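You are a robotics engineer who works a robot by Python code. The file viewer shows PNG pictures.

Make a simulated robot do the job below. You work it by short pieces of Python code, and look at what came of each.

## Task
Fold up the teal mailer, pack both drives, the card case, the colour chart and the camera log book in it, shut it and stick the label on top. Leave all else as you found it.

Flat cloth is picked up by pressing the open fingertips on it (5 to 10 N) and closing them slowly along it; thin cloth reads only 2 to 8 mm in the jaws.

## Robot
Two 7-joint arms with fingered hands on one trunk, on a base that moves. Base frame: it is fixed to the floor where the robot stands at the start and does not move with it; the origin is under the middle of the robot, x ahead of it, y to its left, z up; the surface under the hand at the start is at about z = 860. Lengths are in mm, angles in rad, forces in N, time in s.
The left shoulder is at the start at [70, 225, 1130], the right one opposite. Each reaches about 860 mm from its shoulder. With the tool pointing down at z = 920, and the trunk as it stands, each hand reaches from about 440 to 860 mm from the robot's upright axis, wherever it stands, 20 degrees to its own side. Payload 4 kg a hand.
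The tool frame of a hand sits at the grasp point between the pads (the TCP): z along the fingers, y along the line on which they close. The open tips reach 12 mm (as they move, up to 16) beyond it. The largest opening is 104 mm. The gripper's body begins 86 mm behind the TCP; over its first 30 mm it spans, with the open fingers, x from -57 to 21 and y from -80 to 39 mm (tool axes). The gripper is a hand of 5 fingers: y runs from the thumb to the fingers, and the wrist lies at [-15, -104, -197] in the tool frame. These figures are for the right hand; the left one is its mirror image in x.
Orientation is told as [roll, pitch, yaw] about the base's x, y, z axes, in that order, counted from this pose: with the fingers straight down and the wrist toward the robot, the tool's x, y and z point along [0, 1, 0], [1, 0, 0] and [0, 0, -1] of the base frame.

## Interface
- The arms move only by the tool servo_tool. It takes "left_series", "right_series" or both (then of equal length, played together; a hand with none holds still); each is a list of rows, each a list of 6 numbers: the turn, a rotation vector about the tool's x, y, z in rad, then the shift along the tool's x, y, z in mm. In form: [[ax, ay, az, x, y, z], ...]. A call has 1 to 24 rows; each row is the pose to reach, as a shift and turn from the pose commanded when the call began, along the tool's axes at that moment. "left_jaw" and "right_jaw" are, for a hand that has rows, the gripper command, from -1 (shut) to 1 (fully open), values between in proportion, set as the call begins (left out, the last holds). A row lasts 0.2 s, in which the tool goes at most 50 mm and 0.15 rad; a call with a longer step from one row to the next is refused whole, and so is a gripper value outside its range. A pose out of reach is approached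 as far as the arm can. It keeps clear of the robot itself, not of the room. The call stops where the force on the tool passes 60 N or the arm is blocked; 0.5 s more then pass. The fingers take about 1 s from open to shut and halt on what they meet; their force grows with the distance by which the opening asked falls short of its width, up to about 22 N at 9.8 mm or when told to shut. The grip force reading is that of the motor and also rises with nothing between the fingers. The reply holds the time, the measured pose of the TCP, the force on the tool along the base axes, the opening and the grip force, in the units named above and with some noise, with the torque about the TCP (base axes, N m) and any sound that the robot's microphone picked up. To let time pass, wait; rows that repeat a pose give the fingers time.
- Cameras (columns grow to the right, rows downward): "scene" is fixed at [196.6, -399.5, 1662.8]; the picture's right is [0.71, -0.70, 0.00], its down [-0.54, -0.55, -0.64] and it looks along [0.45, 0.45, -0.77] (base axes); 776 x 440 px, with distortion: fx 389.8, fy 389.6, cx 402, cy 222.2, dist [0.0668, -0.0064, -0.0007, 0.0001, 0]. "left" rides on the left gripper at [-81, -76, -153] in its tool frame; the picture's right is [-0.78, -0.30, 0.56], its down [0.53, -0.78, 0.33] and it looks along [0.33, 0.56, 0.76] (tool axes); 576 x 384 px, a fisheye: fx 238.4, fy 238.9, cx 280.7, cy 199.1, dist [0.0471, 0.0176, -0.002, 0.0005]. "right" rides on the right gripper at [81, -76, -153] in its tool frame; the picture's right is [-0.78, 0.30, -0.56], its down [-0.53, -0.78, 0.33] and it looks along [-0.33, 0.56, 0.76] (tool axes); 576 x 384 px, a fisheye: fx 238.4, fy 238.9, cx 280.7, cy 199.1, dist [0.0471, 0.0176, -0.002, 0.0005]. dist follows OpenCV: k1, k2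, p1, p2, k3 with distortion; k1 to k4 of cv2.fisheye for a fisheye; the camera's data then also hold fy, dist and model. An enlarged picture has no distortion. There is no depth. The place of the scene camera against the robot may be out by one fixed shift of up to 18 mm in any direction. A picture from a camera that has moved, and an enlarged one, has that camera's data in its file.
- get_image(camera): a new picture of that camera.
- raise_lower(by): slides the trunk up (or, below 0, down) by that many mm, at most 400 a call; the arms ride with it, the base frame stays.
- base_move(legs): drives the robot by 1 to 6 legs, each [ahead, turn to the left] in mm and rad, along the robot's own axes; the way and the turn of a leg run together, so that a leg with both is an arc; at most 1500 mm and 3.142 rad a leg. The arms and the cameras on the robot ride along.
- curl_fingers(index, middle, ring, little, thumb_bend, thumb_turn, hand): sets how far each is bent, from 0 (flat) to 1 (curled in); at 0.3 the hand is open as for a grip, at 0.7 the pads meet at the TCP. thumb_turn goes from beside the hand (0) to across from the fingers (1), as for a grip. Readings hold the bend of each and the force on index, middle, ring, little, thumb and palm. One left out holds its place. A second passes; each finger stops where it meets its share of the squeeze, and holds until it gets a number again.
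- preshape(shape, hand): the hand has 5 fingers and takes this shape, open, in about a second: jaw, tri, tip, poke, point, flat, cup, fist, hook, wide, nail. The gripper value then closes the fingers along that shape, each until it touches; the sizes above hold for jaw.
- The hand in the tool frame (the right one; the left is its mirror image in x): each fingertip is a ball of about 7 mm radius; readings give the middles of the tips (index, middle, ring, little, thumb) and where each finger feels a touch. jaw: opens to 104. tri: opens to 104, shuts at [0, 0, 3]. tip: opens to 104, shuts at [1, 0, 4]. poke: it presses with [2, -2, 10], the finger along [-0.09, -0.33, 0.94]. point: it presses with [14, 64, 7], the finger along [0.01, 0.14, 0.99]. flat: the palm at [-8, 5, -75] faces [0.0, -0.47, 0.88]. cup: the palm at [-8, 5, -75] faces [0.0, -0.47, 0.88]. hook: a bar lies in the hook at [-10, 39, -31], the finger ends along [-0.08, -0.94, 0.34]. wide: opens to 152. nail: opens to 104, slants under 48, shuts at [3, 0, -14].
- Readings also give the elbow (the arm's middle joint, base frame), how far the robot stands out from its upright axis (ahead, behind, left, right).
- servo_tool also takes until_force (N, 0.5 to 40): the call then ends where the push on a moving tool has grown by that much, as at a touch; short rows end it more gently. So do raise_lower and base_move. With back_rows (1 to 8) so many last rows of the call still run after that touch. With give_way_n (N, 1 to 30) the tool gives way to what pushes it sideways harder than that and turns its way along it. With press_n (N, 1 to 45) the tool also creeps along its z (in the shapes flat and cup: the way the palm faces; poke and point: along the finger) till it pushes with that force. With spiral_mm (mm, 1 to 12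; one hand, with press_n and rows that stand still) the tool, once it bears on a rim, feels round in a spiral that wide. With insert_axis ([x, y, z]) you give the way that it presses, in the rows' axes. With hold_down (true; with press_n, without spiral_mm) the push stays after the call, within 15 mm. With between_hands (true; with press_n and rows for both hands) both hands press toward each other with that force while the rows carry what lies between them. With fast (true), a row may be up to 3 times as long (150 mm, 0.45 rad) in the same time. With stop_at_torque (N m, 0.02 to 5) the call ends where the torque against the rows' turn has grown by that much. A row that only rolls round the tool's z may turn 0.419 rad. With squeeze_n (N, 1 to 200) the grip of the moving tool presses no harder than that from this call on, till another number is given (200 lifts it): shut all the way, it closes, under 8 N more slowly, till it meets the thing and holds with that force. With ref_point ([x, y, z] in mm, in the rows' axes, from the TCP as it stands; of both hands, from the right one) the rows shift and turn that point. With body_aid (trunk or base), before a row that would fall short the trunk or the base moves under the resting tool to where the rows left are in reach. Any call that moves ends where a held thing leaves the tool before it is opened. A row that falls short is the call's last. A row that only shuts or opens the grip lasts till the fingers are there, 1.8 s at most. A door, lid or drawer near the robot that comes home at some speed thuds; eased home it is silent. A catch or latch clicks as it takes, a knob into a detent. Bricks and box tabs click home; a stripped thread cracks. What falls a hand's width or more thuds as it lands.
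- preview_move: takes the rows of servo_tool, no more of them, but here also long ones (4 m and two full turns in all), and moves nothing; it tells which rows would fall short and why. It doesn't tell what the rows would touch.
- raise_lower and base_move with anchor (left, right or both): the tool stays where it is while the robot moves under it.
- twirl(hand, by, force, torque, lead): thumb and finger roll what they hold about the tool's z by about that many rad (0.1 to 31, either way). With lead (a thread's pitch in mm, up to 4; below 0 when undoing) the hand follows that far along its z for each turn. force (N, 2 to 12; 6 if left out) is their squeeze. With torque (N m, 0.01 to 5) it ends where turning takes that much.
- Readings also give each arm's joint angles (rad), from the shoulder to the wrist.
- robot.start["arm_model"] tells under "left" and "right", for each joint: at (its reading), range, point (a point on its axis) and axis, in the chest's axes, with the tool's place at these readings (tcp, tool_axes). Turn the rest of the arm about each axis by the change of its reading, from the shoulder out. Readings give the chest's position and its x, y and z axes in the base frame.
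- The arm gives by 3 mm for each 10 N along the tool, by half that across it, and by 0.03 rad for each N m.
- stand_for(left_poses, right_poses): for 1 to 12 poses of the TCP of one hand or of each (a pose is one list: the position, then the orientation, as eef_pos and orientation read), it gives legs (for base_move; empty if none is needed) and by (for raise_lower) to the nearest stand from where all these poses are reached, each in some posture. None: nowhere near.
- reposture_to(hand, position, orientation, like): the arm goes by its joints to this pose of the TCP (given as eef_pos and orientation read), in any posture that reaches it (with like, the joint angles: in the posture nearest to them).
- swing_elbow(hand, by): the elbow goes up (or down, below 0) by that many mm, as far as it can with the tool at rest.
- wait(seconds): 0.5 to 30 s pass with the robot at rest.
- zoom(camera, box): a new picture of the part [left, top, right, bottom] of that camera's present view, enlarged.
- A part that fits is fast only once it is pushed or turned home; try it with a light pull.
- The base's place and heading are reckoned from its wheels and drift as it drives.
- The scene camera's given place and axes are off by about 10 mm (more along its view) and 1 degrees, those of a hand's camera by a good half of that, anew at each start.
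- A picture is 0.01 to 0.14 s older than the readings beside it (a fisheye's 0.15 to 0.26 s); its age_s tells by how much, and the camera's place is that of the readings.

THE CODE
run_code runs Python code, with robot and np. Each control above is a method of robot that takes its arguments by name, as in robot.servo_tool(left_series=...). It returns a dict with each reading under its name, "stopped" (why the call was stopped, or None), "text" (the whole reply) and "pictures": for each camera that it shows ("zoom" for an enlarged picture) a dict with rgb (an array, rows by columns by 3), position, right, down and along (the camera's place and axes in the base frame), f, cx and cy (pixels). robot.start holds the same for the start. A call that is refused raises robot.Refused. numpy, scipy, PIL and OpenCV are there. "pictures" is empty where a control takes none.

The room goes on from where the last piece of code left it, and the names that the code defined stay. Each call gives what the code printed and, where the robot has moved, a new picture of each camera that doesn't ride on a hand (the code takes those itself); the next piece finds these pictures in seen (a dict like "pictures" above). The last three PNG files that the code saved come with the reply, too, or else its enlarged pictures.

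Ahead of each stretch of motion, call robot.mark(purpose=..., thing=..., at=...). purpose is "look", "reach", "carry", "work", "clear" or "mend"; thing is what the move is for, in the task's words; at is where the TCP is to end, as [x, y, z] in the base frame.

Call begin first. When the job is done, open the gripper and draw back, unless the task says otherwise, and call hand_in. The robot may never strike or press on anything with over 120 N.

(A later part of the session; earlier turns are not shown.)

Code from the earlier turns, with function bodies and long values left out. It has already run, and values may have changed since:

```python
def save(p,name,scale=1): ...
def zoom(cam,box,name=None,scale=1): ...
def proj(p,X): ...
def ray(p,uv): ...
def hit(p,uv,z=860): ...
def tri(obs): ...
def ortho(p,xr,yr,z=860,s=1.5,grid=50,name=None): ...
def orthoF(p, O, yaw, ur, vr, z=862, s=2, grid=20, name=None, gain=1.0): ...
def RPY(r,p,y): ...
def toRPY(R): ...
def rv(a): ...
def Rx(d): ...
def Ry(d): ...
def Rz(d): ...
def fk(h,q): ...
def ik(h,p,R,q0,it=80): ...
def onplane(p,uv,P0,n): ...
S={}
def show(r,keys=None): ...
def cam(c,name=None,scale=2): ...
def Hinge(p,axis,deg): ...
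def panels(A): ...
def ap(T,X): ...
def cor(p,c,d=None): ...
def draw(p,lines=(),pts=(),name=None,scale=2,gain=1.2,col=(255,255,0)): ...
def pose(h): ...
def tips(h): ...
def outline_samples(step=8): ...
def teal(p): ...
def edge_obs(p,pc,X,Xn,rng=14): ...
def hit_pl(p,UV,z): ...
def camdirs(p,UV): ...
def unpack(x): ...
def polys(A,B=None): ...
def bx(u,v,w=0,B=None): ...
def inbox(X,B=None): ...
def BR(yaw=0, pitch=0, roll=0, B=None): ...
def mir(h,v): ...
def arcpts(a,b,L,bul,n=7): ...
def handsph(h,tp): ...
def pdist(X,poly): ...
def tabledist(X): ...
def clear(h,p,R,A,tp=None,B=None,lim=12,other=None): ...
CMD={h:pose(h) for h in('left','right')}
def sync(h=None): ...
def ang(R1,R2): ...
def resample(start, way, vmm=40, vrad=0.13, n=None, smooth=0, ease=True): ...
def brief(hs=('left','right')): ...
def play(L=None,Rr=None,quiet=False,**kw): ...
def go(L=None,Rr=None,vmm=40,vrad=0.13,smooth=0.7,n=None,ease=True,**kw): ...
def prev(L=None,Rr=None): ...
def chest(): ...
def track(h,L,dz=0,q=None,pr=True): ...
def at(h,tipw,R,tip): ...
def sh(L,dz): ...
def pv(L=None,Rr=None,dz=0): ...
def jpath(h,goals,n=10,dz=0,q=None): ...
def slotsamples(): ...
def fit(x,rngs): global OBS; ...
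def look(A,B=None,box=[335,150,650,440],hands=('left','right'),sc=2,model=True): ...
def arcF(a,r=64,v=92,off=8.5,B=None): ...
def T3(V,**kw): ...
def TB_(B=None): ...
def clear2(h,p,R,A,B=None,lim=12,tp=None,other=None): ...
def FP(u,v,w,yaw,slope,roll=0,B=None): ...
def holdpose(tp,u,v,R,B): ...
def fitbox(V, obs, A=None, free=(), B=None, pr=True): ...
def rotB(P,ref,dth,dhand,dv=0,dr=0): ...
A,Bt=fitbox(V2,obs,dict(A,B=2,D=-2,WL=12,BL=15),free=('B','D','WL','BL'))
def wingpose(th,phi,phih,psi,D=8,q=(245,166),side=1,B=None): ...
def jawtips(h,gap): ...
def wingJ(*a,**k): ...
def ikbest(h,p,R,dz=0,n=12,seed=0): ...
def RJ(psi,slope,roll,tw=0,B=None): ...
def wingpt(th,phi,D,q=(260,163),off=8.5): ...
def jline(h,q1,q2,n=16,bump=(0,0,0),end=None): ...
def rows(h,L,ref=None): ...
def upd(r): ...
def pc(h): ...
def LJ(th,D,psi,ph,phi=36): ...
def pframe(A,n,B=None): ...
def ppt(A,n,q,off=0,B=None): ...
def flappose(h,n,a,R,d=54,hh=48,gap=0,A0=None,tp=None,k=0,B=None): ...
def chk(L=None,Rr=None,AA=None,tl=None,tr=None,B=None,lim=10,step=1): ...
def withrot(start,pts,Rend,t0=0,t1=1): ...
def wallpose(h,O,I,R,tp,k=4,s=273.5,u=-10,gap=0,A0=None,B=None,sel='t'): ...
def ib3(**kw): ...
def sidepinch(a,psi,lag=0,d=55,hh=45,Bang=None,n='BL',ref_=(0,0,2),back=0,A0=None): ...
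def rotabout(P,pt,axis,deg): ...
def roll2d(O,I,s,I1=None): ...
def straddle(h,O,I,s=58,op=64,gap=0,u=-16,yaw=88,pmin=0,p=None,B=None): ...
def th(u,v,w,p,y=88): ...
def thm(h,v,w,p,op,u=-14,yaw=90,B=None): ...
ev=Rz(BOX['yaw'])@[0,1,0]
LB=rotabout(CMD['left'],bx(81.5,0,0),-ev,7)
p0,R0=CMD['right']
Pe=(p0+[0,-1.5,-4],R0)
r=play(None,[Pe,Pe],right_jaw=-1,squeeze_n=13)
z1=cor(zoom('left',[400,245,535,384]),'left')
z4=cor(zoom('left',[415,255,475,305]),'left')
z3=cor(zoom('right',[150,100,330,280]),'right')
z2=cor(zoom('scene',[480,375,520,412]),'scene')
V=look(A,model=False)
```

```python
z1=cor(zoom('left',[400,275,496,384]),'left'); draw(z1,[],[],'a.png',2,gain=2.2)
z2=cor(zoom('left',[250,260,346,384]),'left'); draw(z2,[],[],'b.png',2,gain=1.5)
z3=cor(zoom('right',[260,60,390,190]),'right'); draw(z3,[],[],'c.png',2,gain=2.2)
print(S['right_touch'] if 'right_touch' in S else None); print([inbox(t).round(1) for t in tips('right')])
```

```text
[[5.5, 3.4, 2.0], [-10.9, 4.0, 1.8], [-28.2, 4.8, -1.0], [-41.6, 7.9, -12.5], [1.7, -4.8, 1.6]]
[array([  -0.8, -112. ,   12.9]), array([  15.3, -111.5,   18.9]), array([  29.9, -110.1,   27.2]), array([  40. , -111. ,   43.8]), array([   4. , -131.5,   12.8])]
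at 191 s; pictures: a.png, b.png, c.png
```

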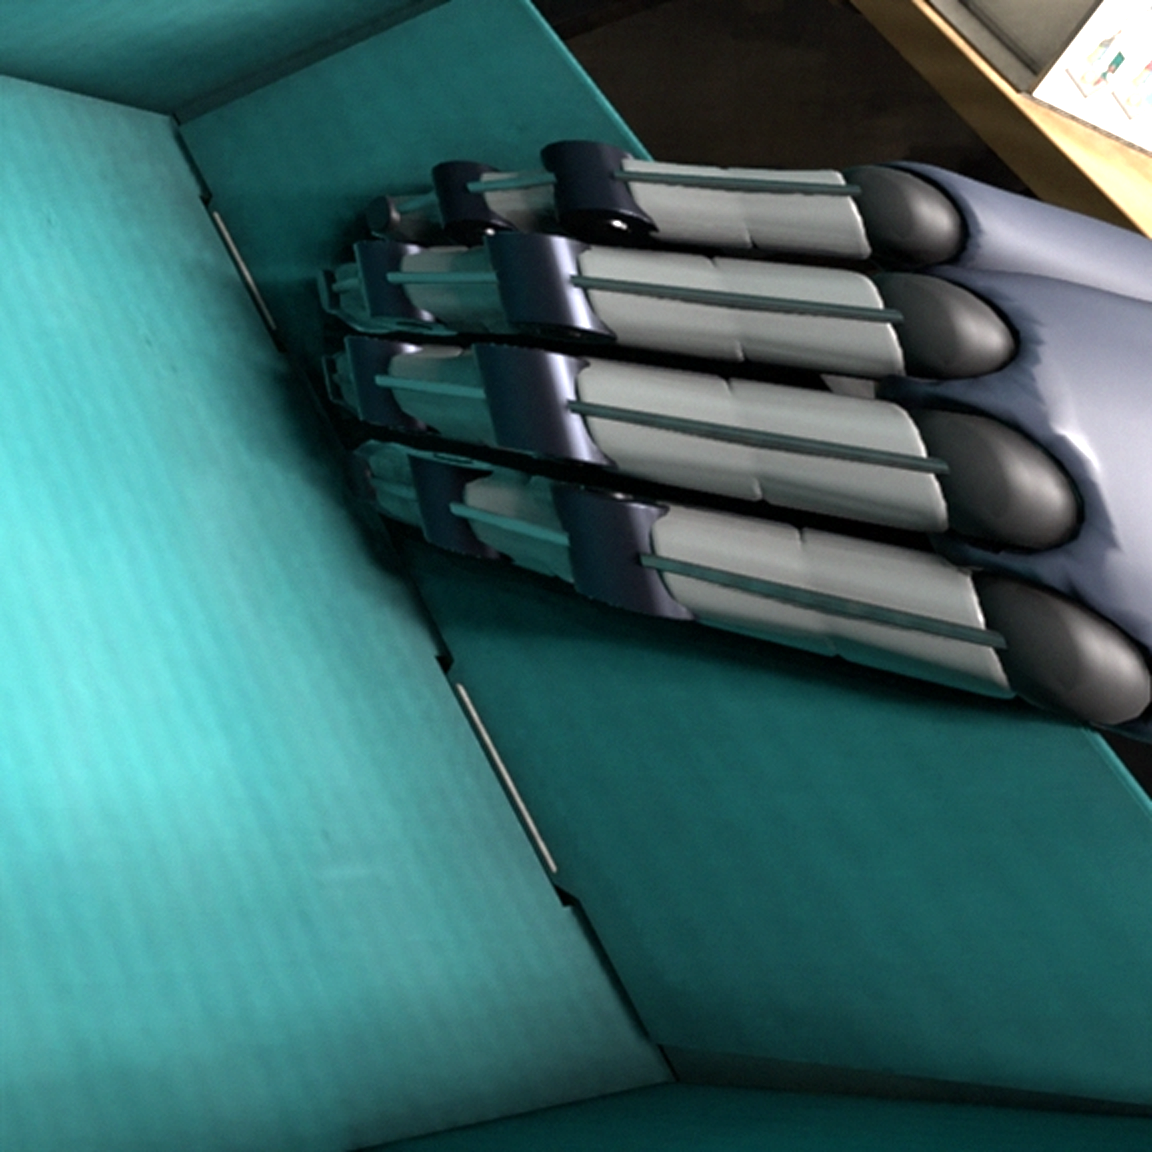

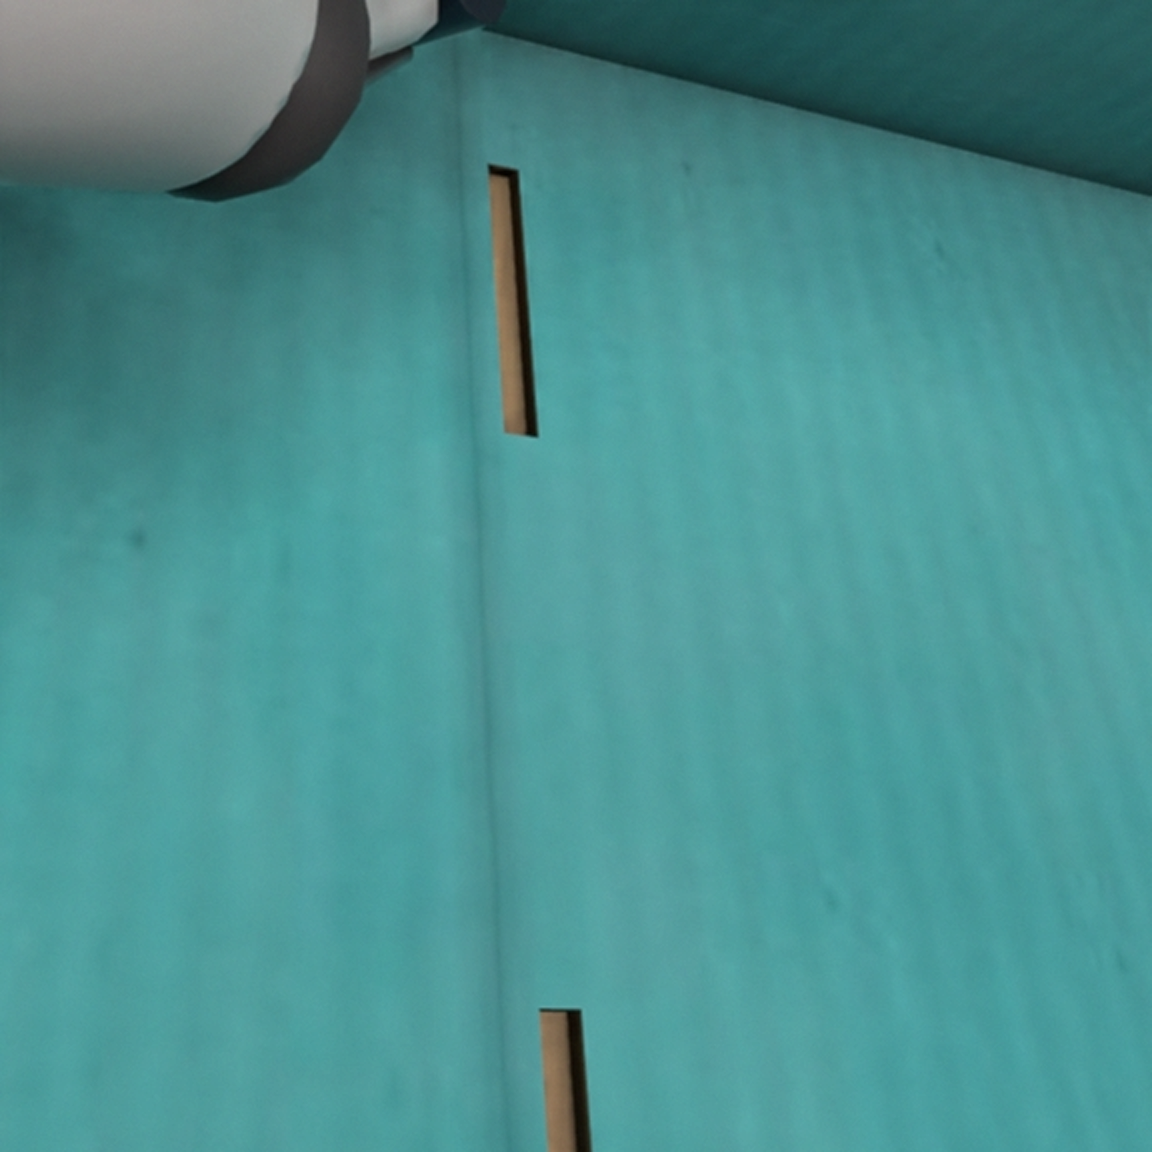

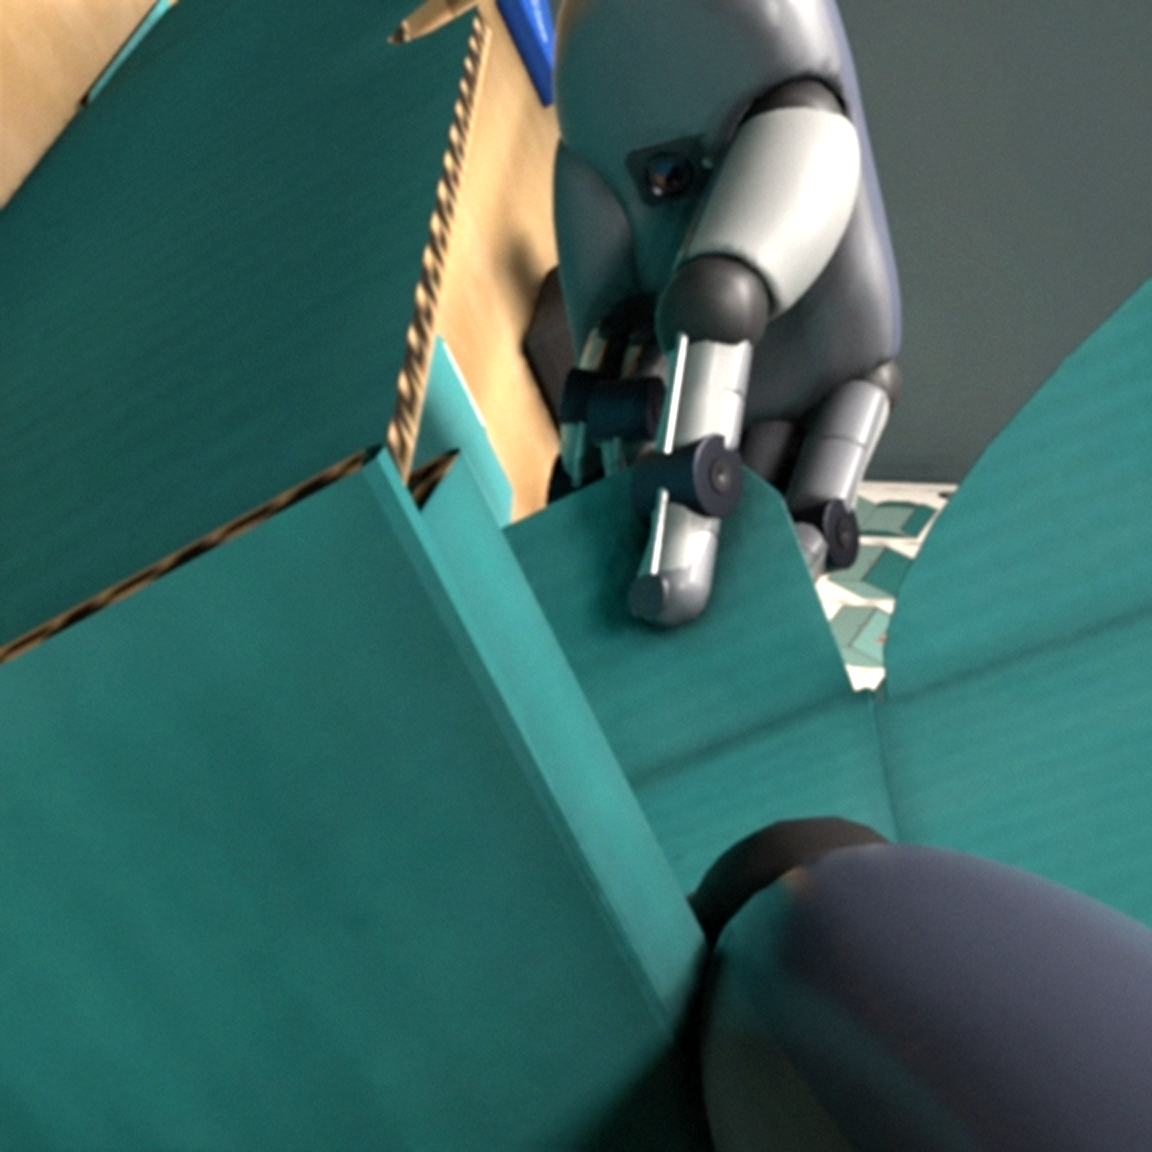

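```python
print([k for k in S.keys()])
robot.mark(purpose='work',thing='mailer: right inner wall',at=pose('right')[0].round().tolist())
p,R=pose('right'); c=CMD['right']
W=[c,c,c]+resample(c,[(p+[0,0,-2],R)],vmm=8,ease=False)
r=play(Rr=W,right_jaw=-1,squeeze_n=200)
print(r['text'])
```

```text
['stopped', 'time_s', 'left_eef_pos', 'left_orientation', 'left_wrist_force', 'left_wrist_torque', 'left_finger_gap', 'left_finger_force', 'left_shape', 'left_bend', 'left_finger forces', 'left_fingertips', 'left_joint angles', 'left_elbow', 'right_eef_pos', 'right_orientation', 'right_wrist_force', 'right_wrist_torque', 'right_finger_gap', 'right_finger_force', 'right_shape', 'right_bend', 'right_finger forces', 'right_fingertips', 'right_joint angles', 'right_elbow', 'trunk travel left (down, up)', 'robot x, y, heading', 'stands out', 'chest position', 'chest axes', 'arm_model', "left joints allow a turn about the tool's z of", "right joints allow a turn about the tool's z of", 'stopped in row 8 (right hand)', 'left_mean force', 'right_mean force', 'stopped in row 11 (right hand)', 'left_touch', 'right_touch']
  >> left_touch: [[-11.6, 4.4, 4.1], [8.0, 2.0, 1.9], -, -, [0.6, 0.1, 2.1]] | right_touch: [[5.3, 4.6, 2.4], [-12.6, 4.0, 1.7], [-27.7, 5.1, -0.5], [-42.0, 7.2, -13.0], [2.9, -4.6, 2.2]] | right joints allow a turn about the tool's z of: [2.618, -3.142]
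R p [ 556.4 -367.   878.3] box [   4.9 -122.4   16.6] err [ 0.1 -1.4  2.7] 0.018 F [-0.9, -5.8, 6.3] gap 9.7 ff [7.3, 3.6, 1.6, 1.0, 18.4, 11.7]
time_s: 192.4
left_eef_pos: [622.0, -86.0, 914.7]
left_orientation: [-1.137, -0.015, 0.298]
left_wrist_force: [1.3, 4.8, 0.9]
left_wrist_torque: [-0.04, 0.09, 0.09]
left_finger_gap: 1.0
left_finger_force: 22.0
left_shape: tri
left_bend: [0.69, 0.71, 1.0, 1.0, 0.7, 1.0]
left_finger forces: [15.2, 7.8, 0.0, 0.1, 19.8, 0.1]
left_fingertips: [[-13.1, 7.7, 4.3], [9.1, 6.9, 2.1], [24.5, -3.9, -64.7], [37.3, -6.0, -70.7], [-0.7, -5.5, 2.8]]
left_touch: [[-11.6, 4.4, 4.1], [8.0, 2.0, 1.9], -, -, [0.6, 0.1, 2.1]]
left_joint angles: [1.367, 0.939, -1.747, 1.702, 0.216, -0.037, 2.478]
left_elbow: [215.7, 212.4, 1083.3]
right_eef_pos: [556.4, -367.0, 878.3]
right_orientation: [-0.327, -0.191, 1.605]
right_wrist_force: [-0.9, -5.8, 6.3]
right_wrist_torque: [-0.02, 0.37, 0.08]
right_finger_gap: 9.7
right_finger_force: 21.6
right_shape: jaw
right_bend: [0.7, 0.69, 0.68, 0.68, 0.66, 1.0]
right_finger forces: [7.3, 3.6, 1.6, 1.0, 18.4, 11.7]
right_fingertips: [[6.3, 8.6, 2.8], [-11.6, 8.8, 3.1], [-26.5, 10.2, -0.5], [-42.4, 13.2, -12.2], [1.9, -10.2, 1.9]]
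right_touch: [[5.3, 4.6, 2.4], [-12.6, 4.0, 1.7], [-27.7, 5.1, -0.5], [-42.0, 7.2, -13.0], [2.9, -4.6, 2.2]]
right_joint angles: [0.808, 1.026, -0.908, 2.021, 1.473, -0.843, -0.731]
right_elbow: [337.4, -763.2, 1010.9]
right joints allow a turn about the tool's z of: [2.618, -3.142]
trunk travel left (down, up): [-625.0, 315.0]
robot x, y, heading: [35.7, -311.2, 0.193]
stands out: [664.0, 270.0, 552.0, 577.0]
chest position: [35.9, -311.3, 1129.8]
chest axes: [[0.9821, 0.1885, 0.0001], [-0.1885, 0.9821, -0.0001], [-0.0001, 0.0, 1.0]]
at 192 s; pictures: scene
```

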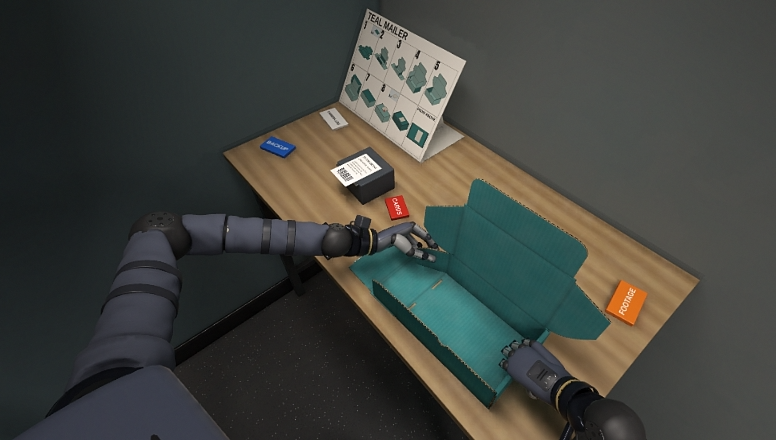

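```python
sync('left')
p,R=pose('right')
robot.mark(purpose='work',thing='mailer: right inner wall, try whether the tabs hold',at=(p+[0,0,6]).round().tolist())
W=[(p+[0,0,3],R),(p+[0,0,6],R),(p+[0,0,6],R),(p+[0,0,6],R)]
r=play(Rr=W,right_jaw=-0.35)
z1=cor(zoom('left',[400,275,496,384]),'left'); draw(z1,[],[],'a.png',2,gain=2.2)
z3=cor(zoom('right',[260,60,390,190]),'right'); draw(z3,[],[],'c.png',2,gain=2.2)
z2=cor(zoom('scene',[470,300,590,420]),'scene'); draw(z2,[],[],'b.png',2,gain=1.8)
```

```text
>> left_mean force: [0.4, 0.44, 1.67] | left_touch: [[-9.0, 3.9, 3.4], [9.6, 2.8, 2.2], -, -, [1.3, 0.2, 1.6]] | right_mean force: [-0.13, -0.42, 0.04] | right joints allow a turn about the tool's z of: [2.443, -3.142]
R p [ 556.  -367.   883.7] box [   4.5 -122.4   22. ] err [-0.4  0.  -0.6] 0.003 F [-0.2, 0.7, 0.7] gap 32.7 ff [0.1, 0.1, 0.0, 0.0, 0.0, 0.0]
at 194 s; pictures: scene, a.png, c.png, b.png
```

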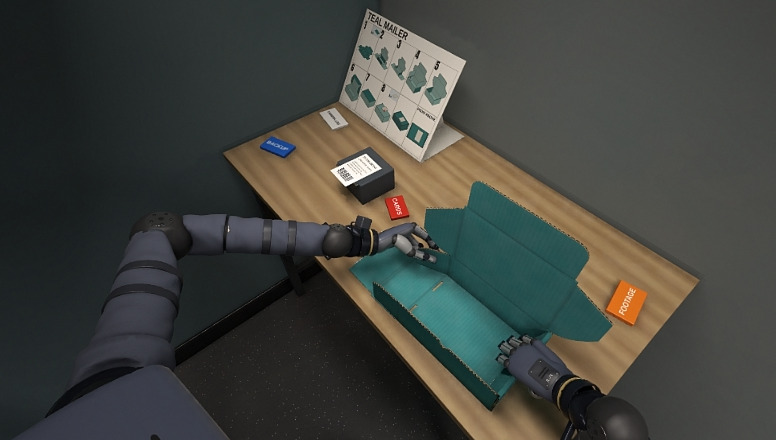

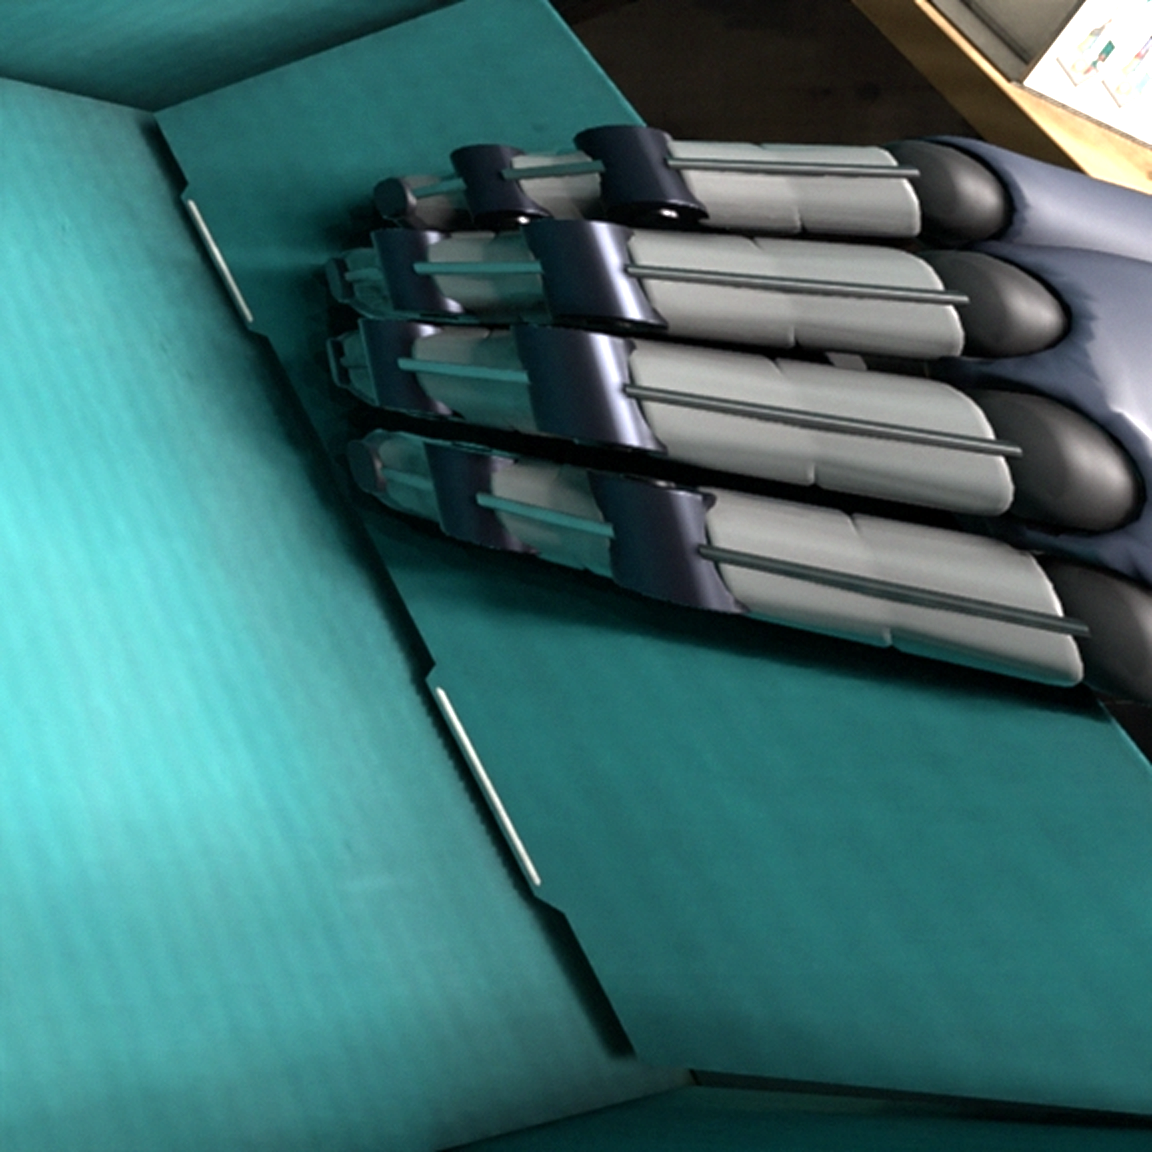

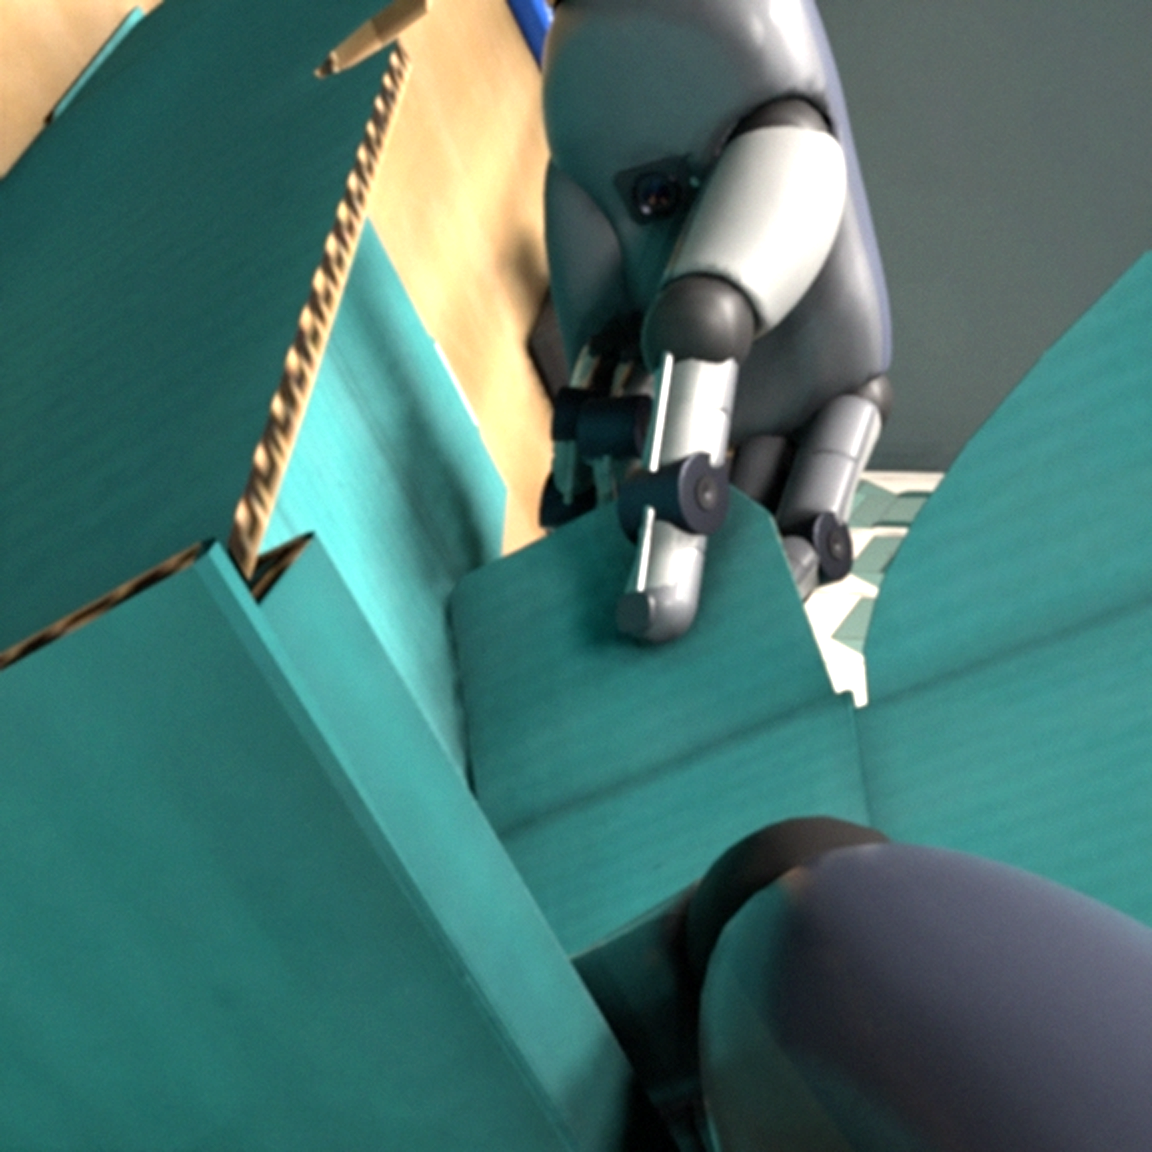

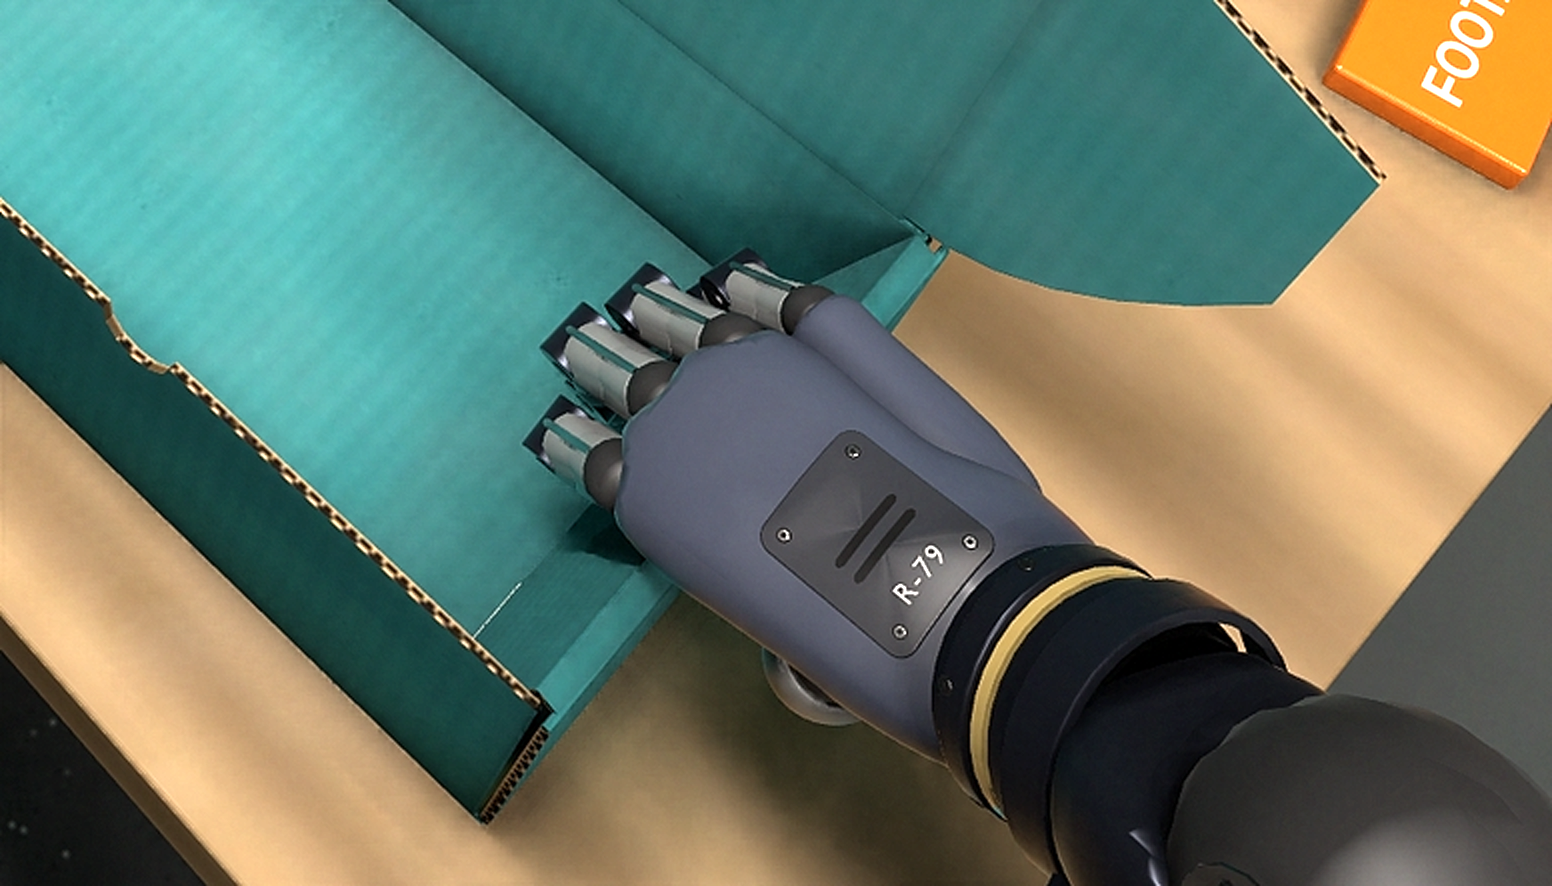

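```python
def onplane(pic,uv,axis,val,sc=2):
    o=inbox(pic['position']); d=inbox(pic['position']+ray(pic,np.array(uv)/sc-0.25))-o
    t=(val-o[axis])/d[axis]; return o+t*d
print('Rcam',inbox(z3['position']).round(),'Lcam',inbox(z1['position']).round())
for uv in [(258,600),(312,535),(308,533),(250,580),(195,570),(215,540),(240,565),(403,50),(0,665)]:
    print(uv,onplane(z3,uv,0,-79.5).round(1),onplane(z3,uv,0,-83).round(1))
z4=cor(zoom('left',[250,260,346,384]),'left'); draw(z4,[],[],'a.png',2,gain=1.5)
z5=cor(zoom('right',[265,95,325,155]),'right'); draw(z5,[],[],'b.png',2,gain=2.0)
z6=cor(zoom('left',[420,335,470,384]),'left'); draw(z6,[],[],'c.png',2,gain=2.4)
```

```text
Rcam [-109. -219.  118.] Lcam [-43. 231. 186.]
(258, 600) [ -79.5 -132.7   84.9] [ -83.  -143.    88.8]
(312, 535) [ -79.5 -127.6   87.4] [ -83.  -138.6   91.1]
(308, 533) [ -79.5 -127.    87. ] [ -83.  -138.1   90.8]
(250, 580) [ -79.5 -129.2   83.7] [ -83.  -140.    87.9]
(195, 570) [ -79.5 -123.    78.9] [ -83.  -134.5   83.6]
(215, 540) [ -79.5 -119.8   79.6] [ -83.  -131.7   84.2]
(240, 565) [ -79.5 -126.1   82.5] [ -83.  -137.3   86.8]
(403, 50) [-79.5  -2.9  79.9] [-83.  -28.9  84.5]
(0, 665) [ -79.5 -120.3   63.5] [ -83.  -132.2   70.1]
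at 194 s; pictures: a.png, b.png, c.png
```

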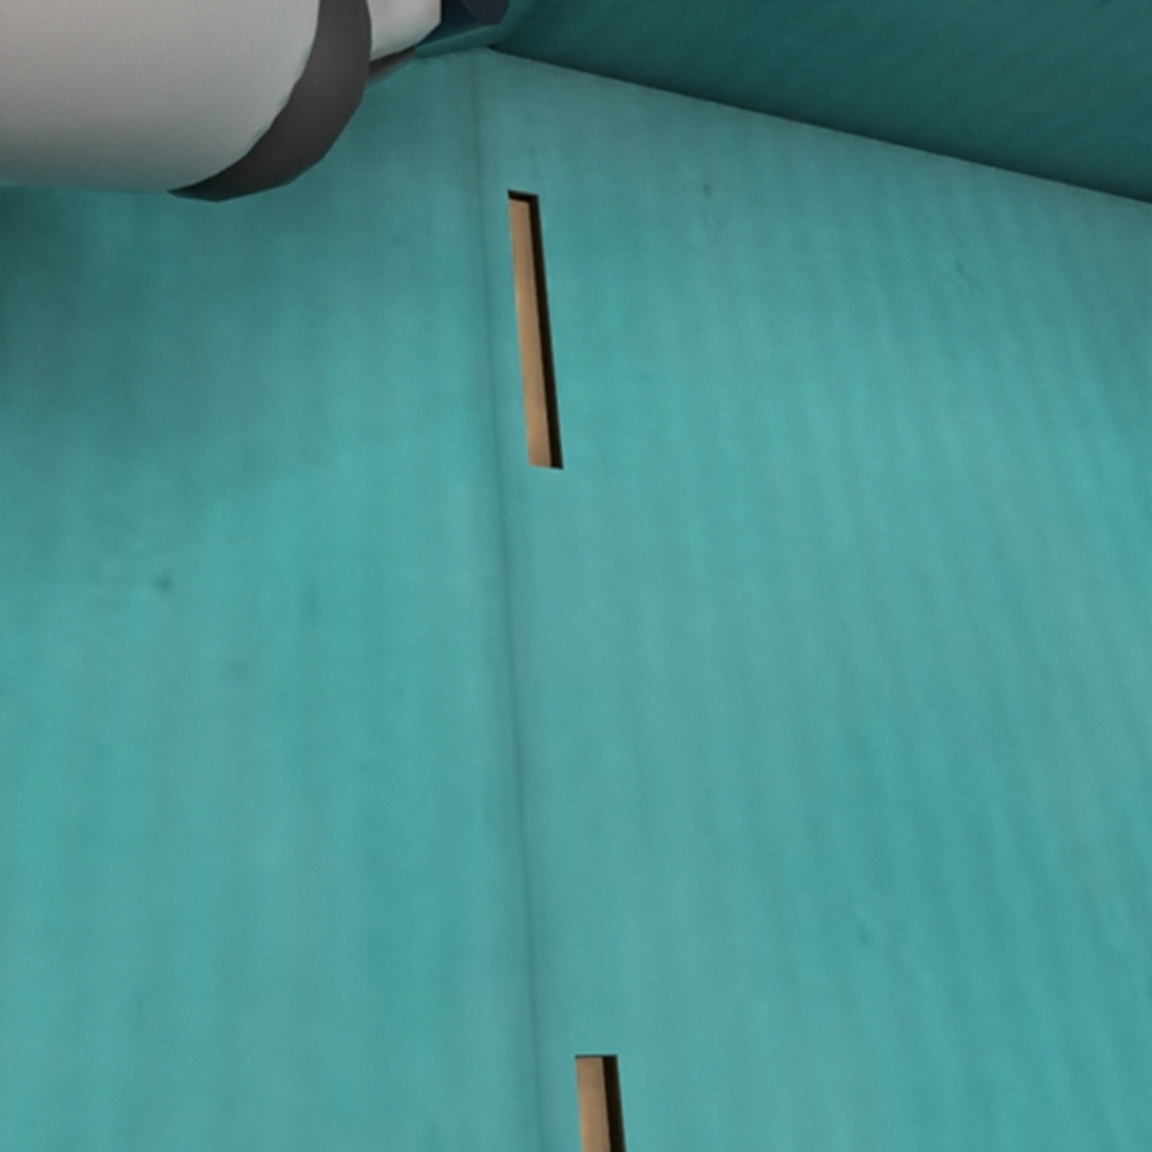

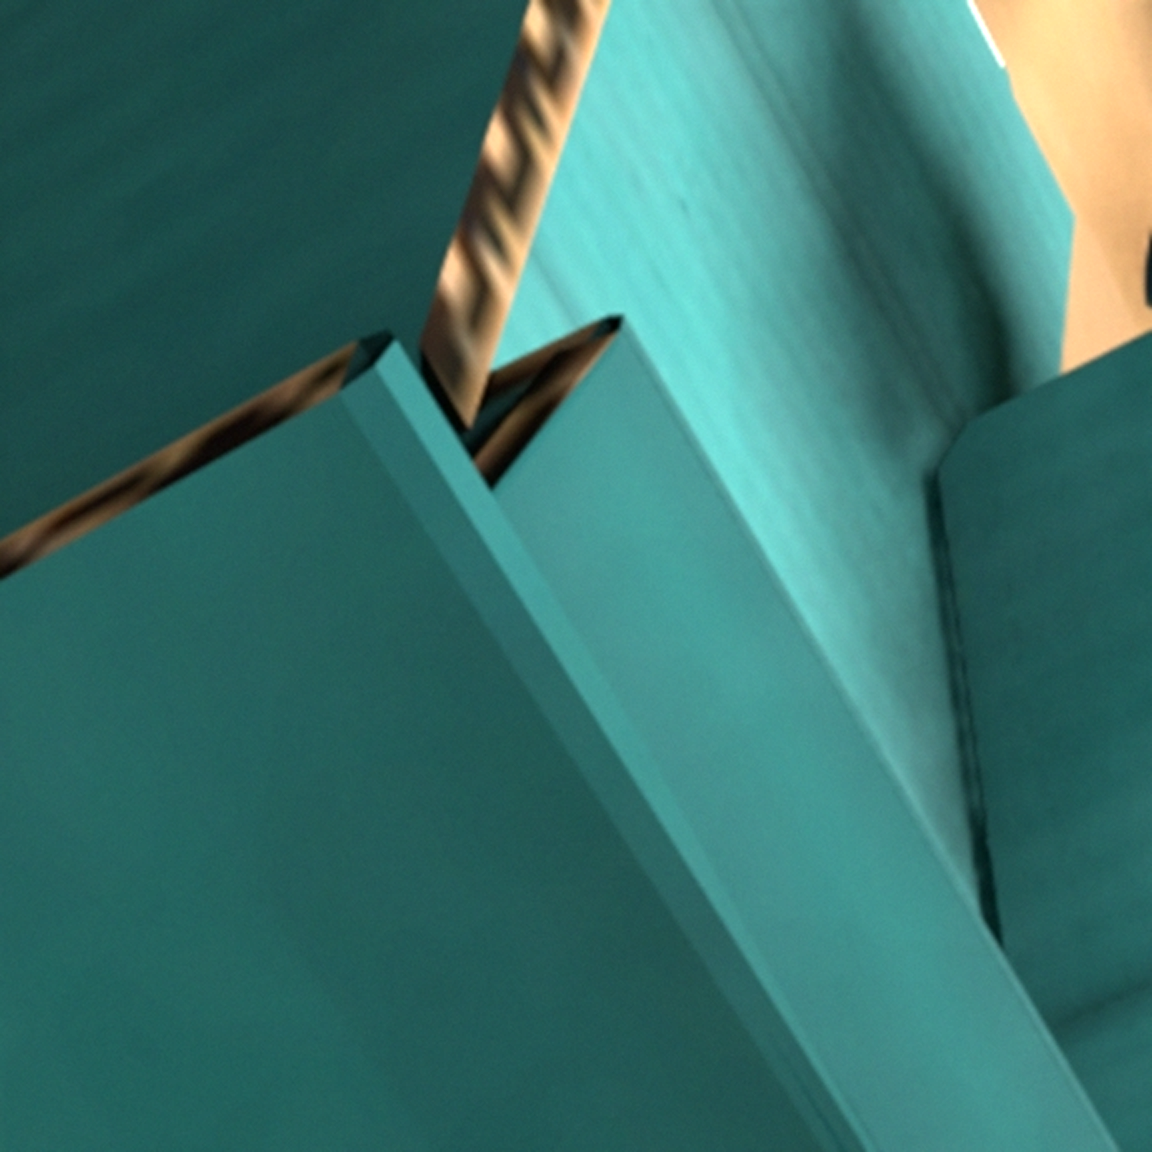

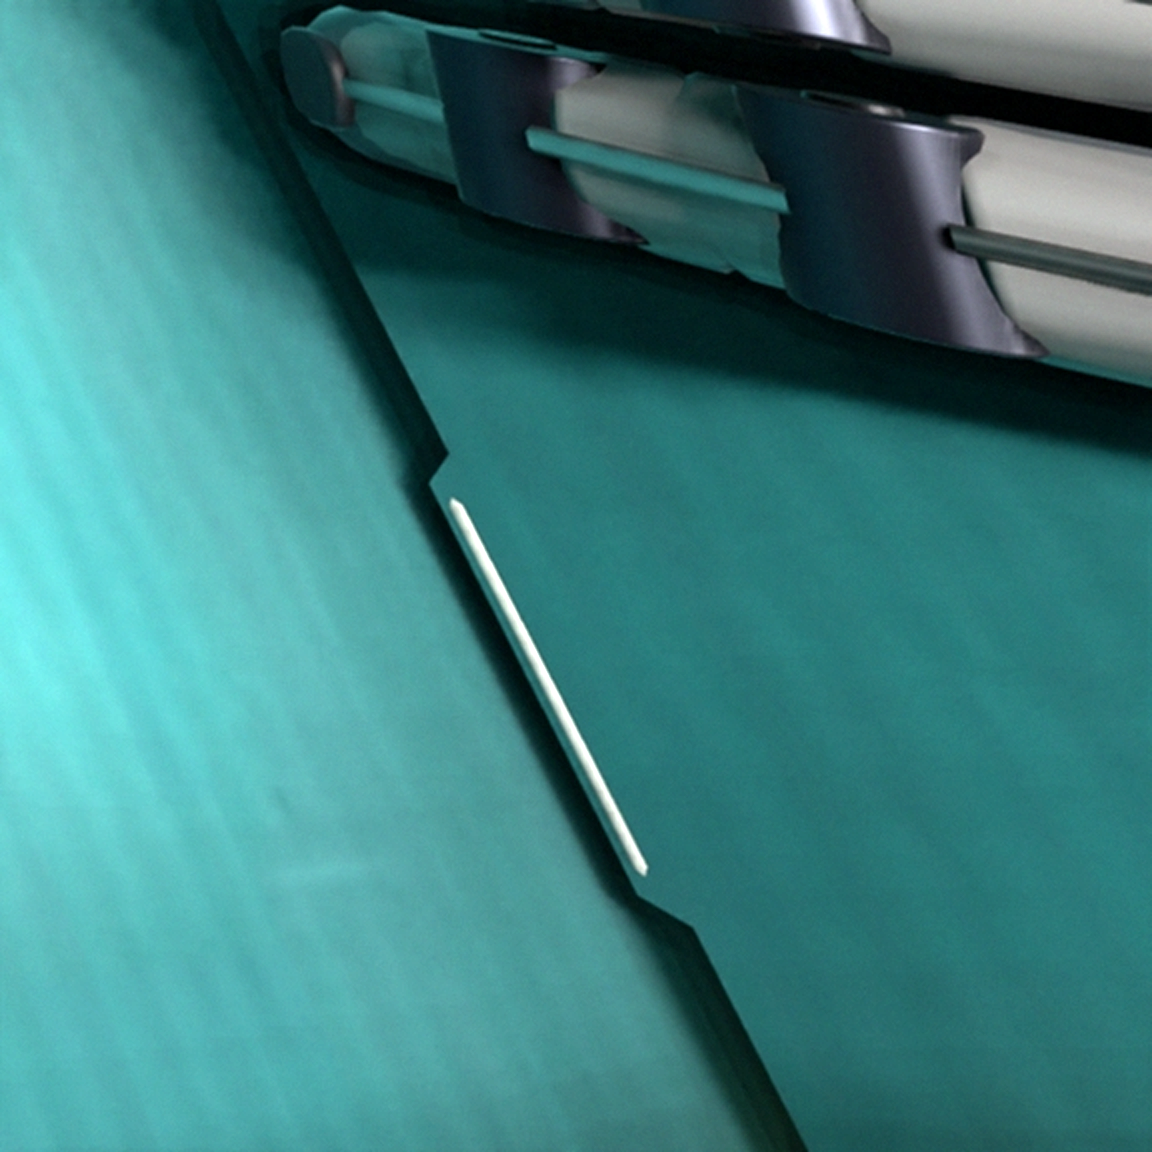

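```python
for uv in [(478,100),(487,300),(510,700),(535,1100),(508,190),(538,195),(563,470),(527,465),(575,1055),(617,1055),(485,47),(1150,203)]:
    print(uv,onplane(z4,uv,2,1.35).round(1))
print()
for uv in [(448,453),(430,485),(638,895),(693,928),(455,503),(643,870),(805,1150),(220,0)]:
    print(uv,onplane(z6,uv,1,-103).round(1))
print()
for uv in [(697,1083),(160,110),(635,1057)]: print(uv,onplane(z1,uv,2,1.35).round(1))
print()
for uv in [(492,488),(622,320),(475,457),(600,322),(467,428),(423,350),(342,390),(357,342),(397,340),(378,366)]:
    print(uv,onplane(z5,uv,0,-77.5).round(1),onplane(z5,uv,0,-80.5).round(1))
```

```text
(478, 100) [ 67.4 123.3   1.3]
(487, 300) [ 40.2 123.5   1.3]
(510, 700) [ -2.3 123.3   1.3]
(535, 1100) [-34.1 122.9   1.3]
(508, 190) [ 55.3 119.4   1.3]
(538, 195) [ 55.5 114.7   1.3]
(563, 470) [ 21.6 114.2   1.3]
(527, 465) [ 21.5 119.2   1.3]
(575, 1055) [-30.9 118.2   1.3]
(617, 1055) [-30.9 113.3   1.3]
(485, 47) [ 75.8 121.7   1.3]
(1150, 203) [76.8 -6.9  1.4]

(448, 453) [ -29.2 -103.     7. ]
(430, 485) [ -31.4 -103.     3.8]
(638, 895) [ -59.4 -103.     4.1]
(693, 928) [ -61.3 -103.     7.4]
(455, 503) [ -32.8 -103.     5.3]
(643, 870) [ -57.8 -103.     5.6]
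(805, 1150) [ -74.3 -103.     7.4]
(220, 0) [   8.7 -103.     7. ]

(697, 1083) [ -82.1 -128.3    1.3]
(160, 110) [  78.9 -115.3    1.3]
(635, 1057) [ -78.3 -113.8    1.3]

(492, 488) [ -77.5 -127.5   82.8] [ -80.5 -136.4   86.2]
(622, 320) [ -77.5 -121.3   85.4] [ -80.5 -130.7   88.6]
(475, 457) [ -77.5 -125.    81.8] [ -80.5 -134.1   85.3]
(600, 322) [ -77.5 -120.6   84.7] [ -80.5 -130.1   87.9]
(467, 428) [ -77.5 -122.8   81.2] [ -80.5 -132.1   84.8]
(423, 350) [ -77.5 -115.5   78.5] [ -80.5 -125.5   82.3]
(342, 390) [ -77.5 -115.1   75.9] [ -80.5 -125.1   79.9]
(357, 342) [ -77.5 -112.    75.7] [ -80.5 -122.3   79.8]
(397, 340) [ -77.5 -113.7   77.4] [ -80.5 -123.8   81.3]
(378, 366) [ -77.5 -114.8   77. ] [ -80.5 -124.9   80.9]
at 194 s; pictures: none, as the robot has not moved
```

```python
Vold=V
V=look(A,model=True)
def ax(p): return np.array([p['right'],p['down'],p['along']]).T
Rm=ax(Vold['right'])@ax(V['right']).T
zo=dict(z3); zo['position']=Vold['right']['position']
for k in('right','down','along'): zo[k]=Rm@np.array(z3[k])
for uv in [(420,510),(460,450),(385,447),(365,478),(403,480),(485,20)]:
    print(uv,onplane(zo,uv,0,-77.5).round(1),onplane(zo,uv,0,-80.5).round(1))
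```

```text
(420, 510) [ -77.5 -125.    83.8] [ -80.5 -133.8   86.1]
(460, 450) [ -77.5 -119.2   85.8] [ -80.5 -128.7   87.9]
(385, 447) [ -77.5 -112.    80.4] [ -80.5 -122.1   83. ]
(365, 478) [ -77.5 -115.5   79.4] [ -80.5 -125.2   82.1]
(403, 480) [ -77.5 -119.1   82.2] [ -80.5 -128.5   84.7]
(485, 20) [-77.5   1.1  81. ] [-80.5 -19.5  83.6]
at 194 s; pictures: a.png, b.png, c.png
```

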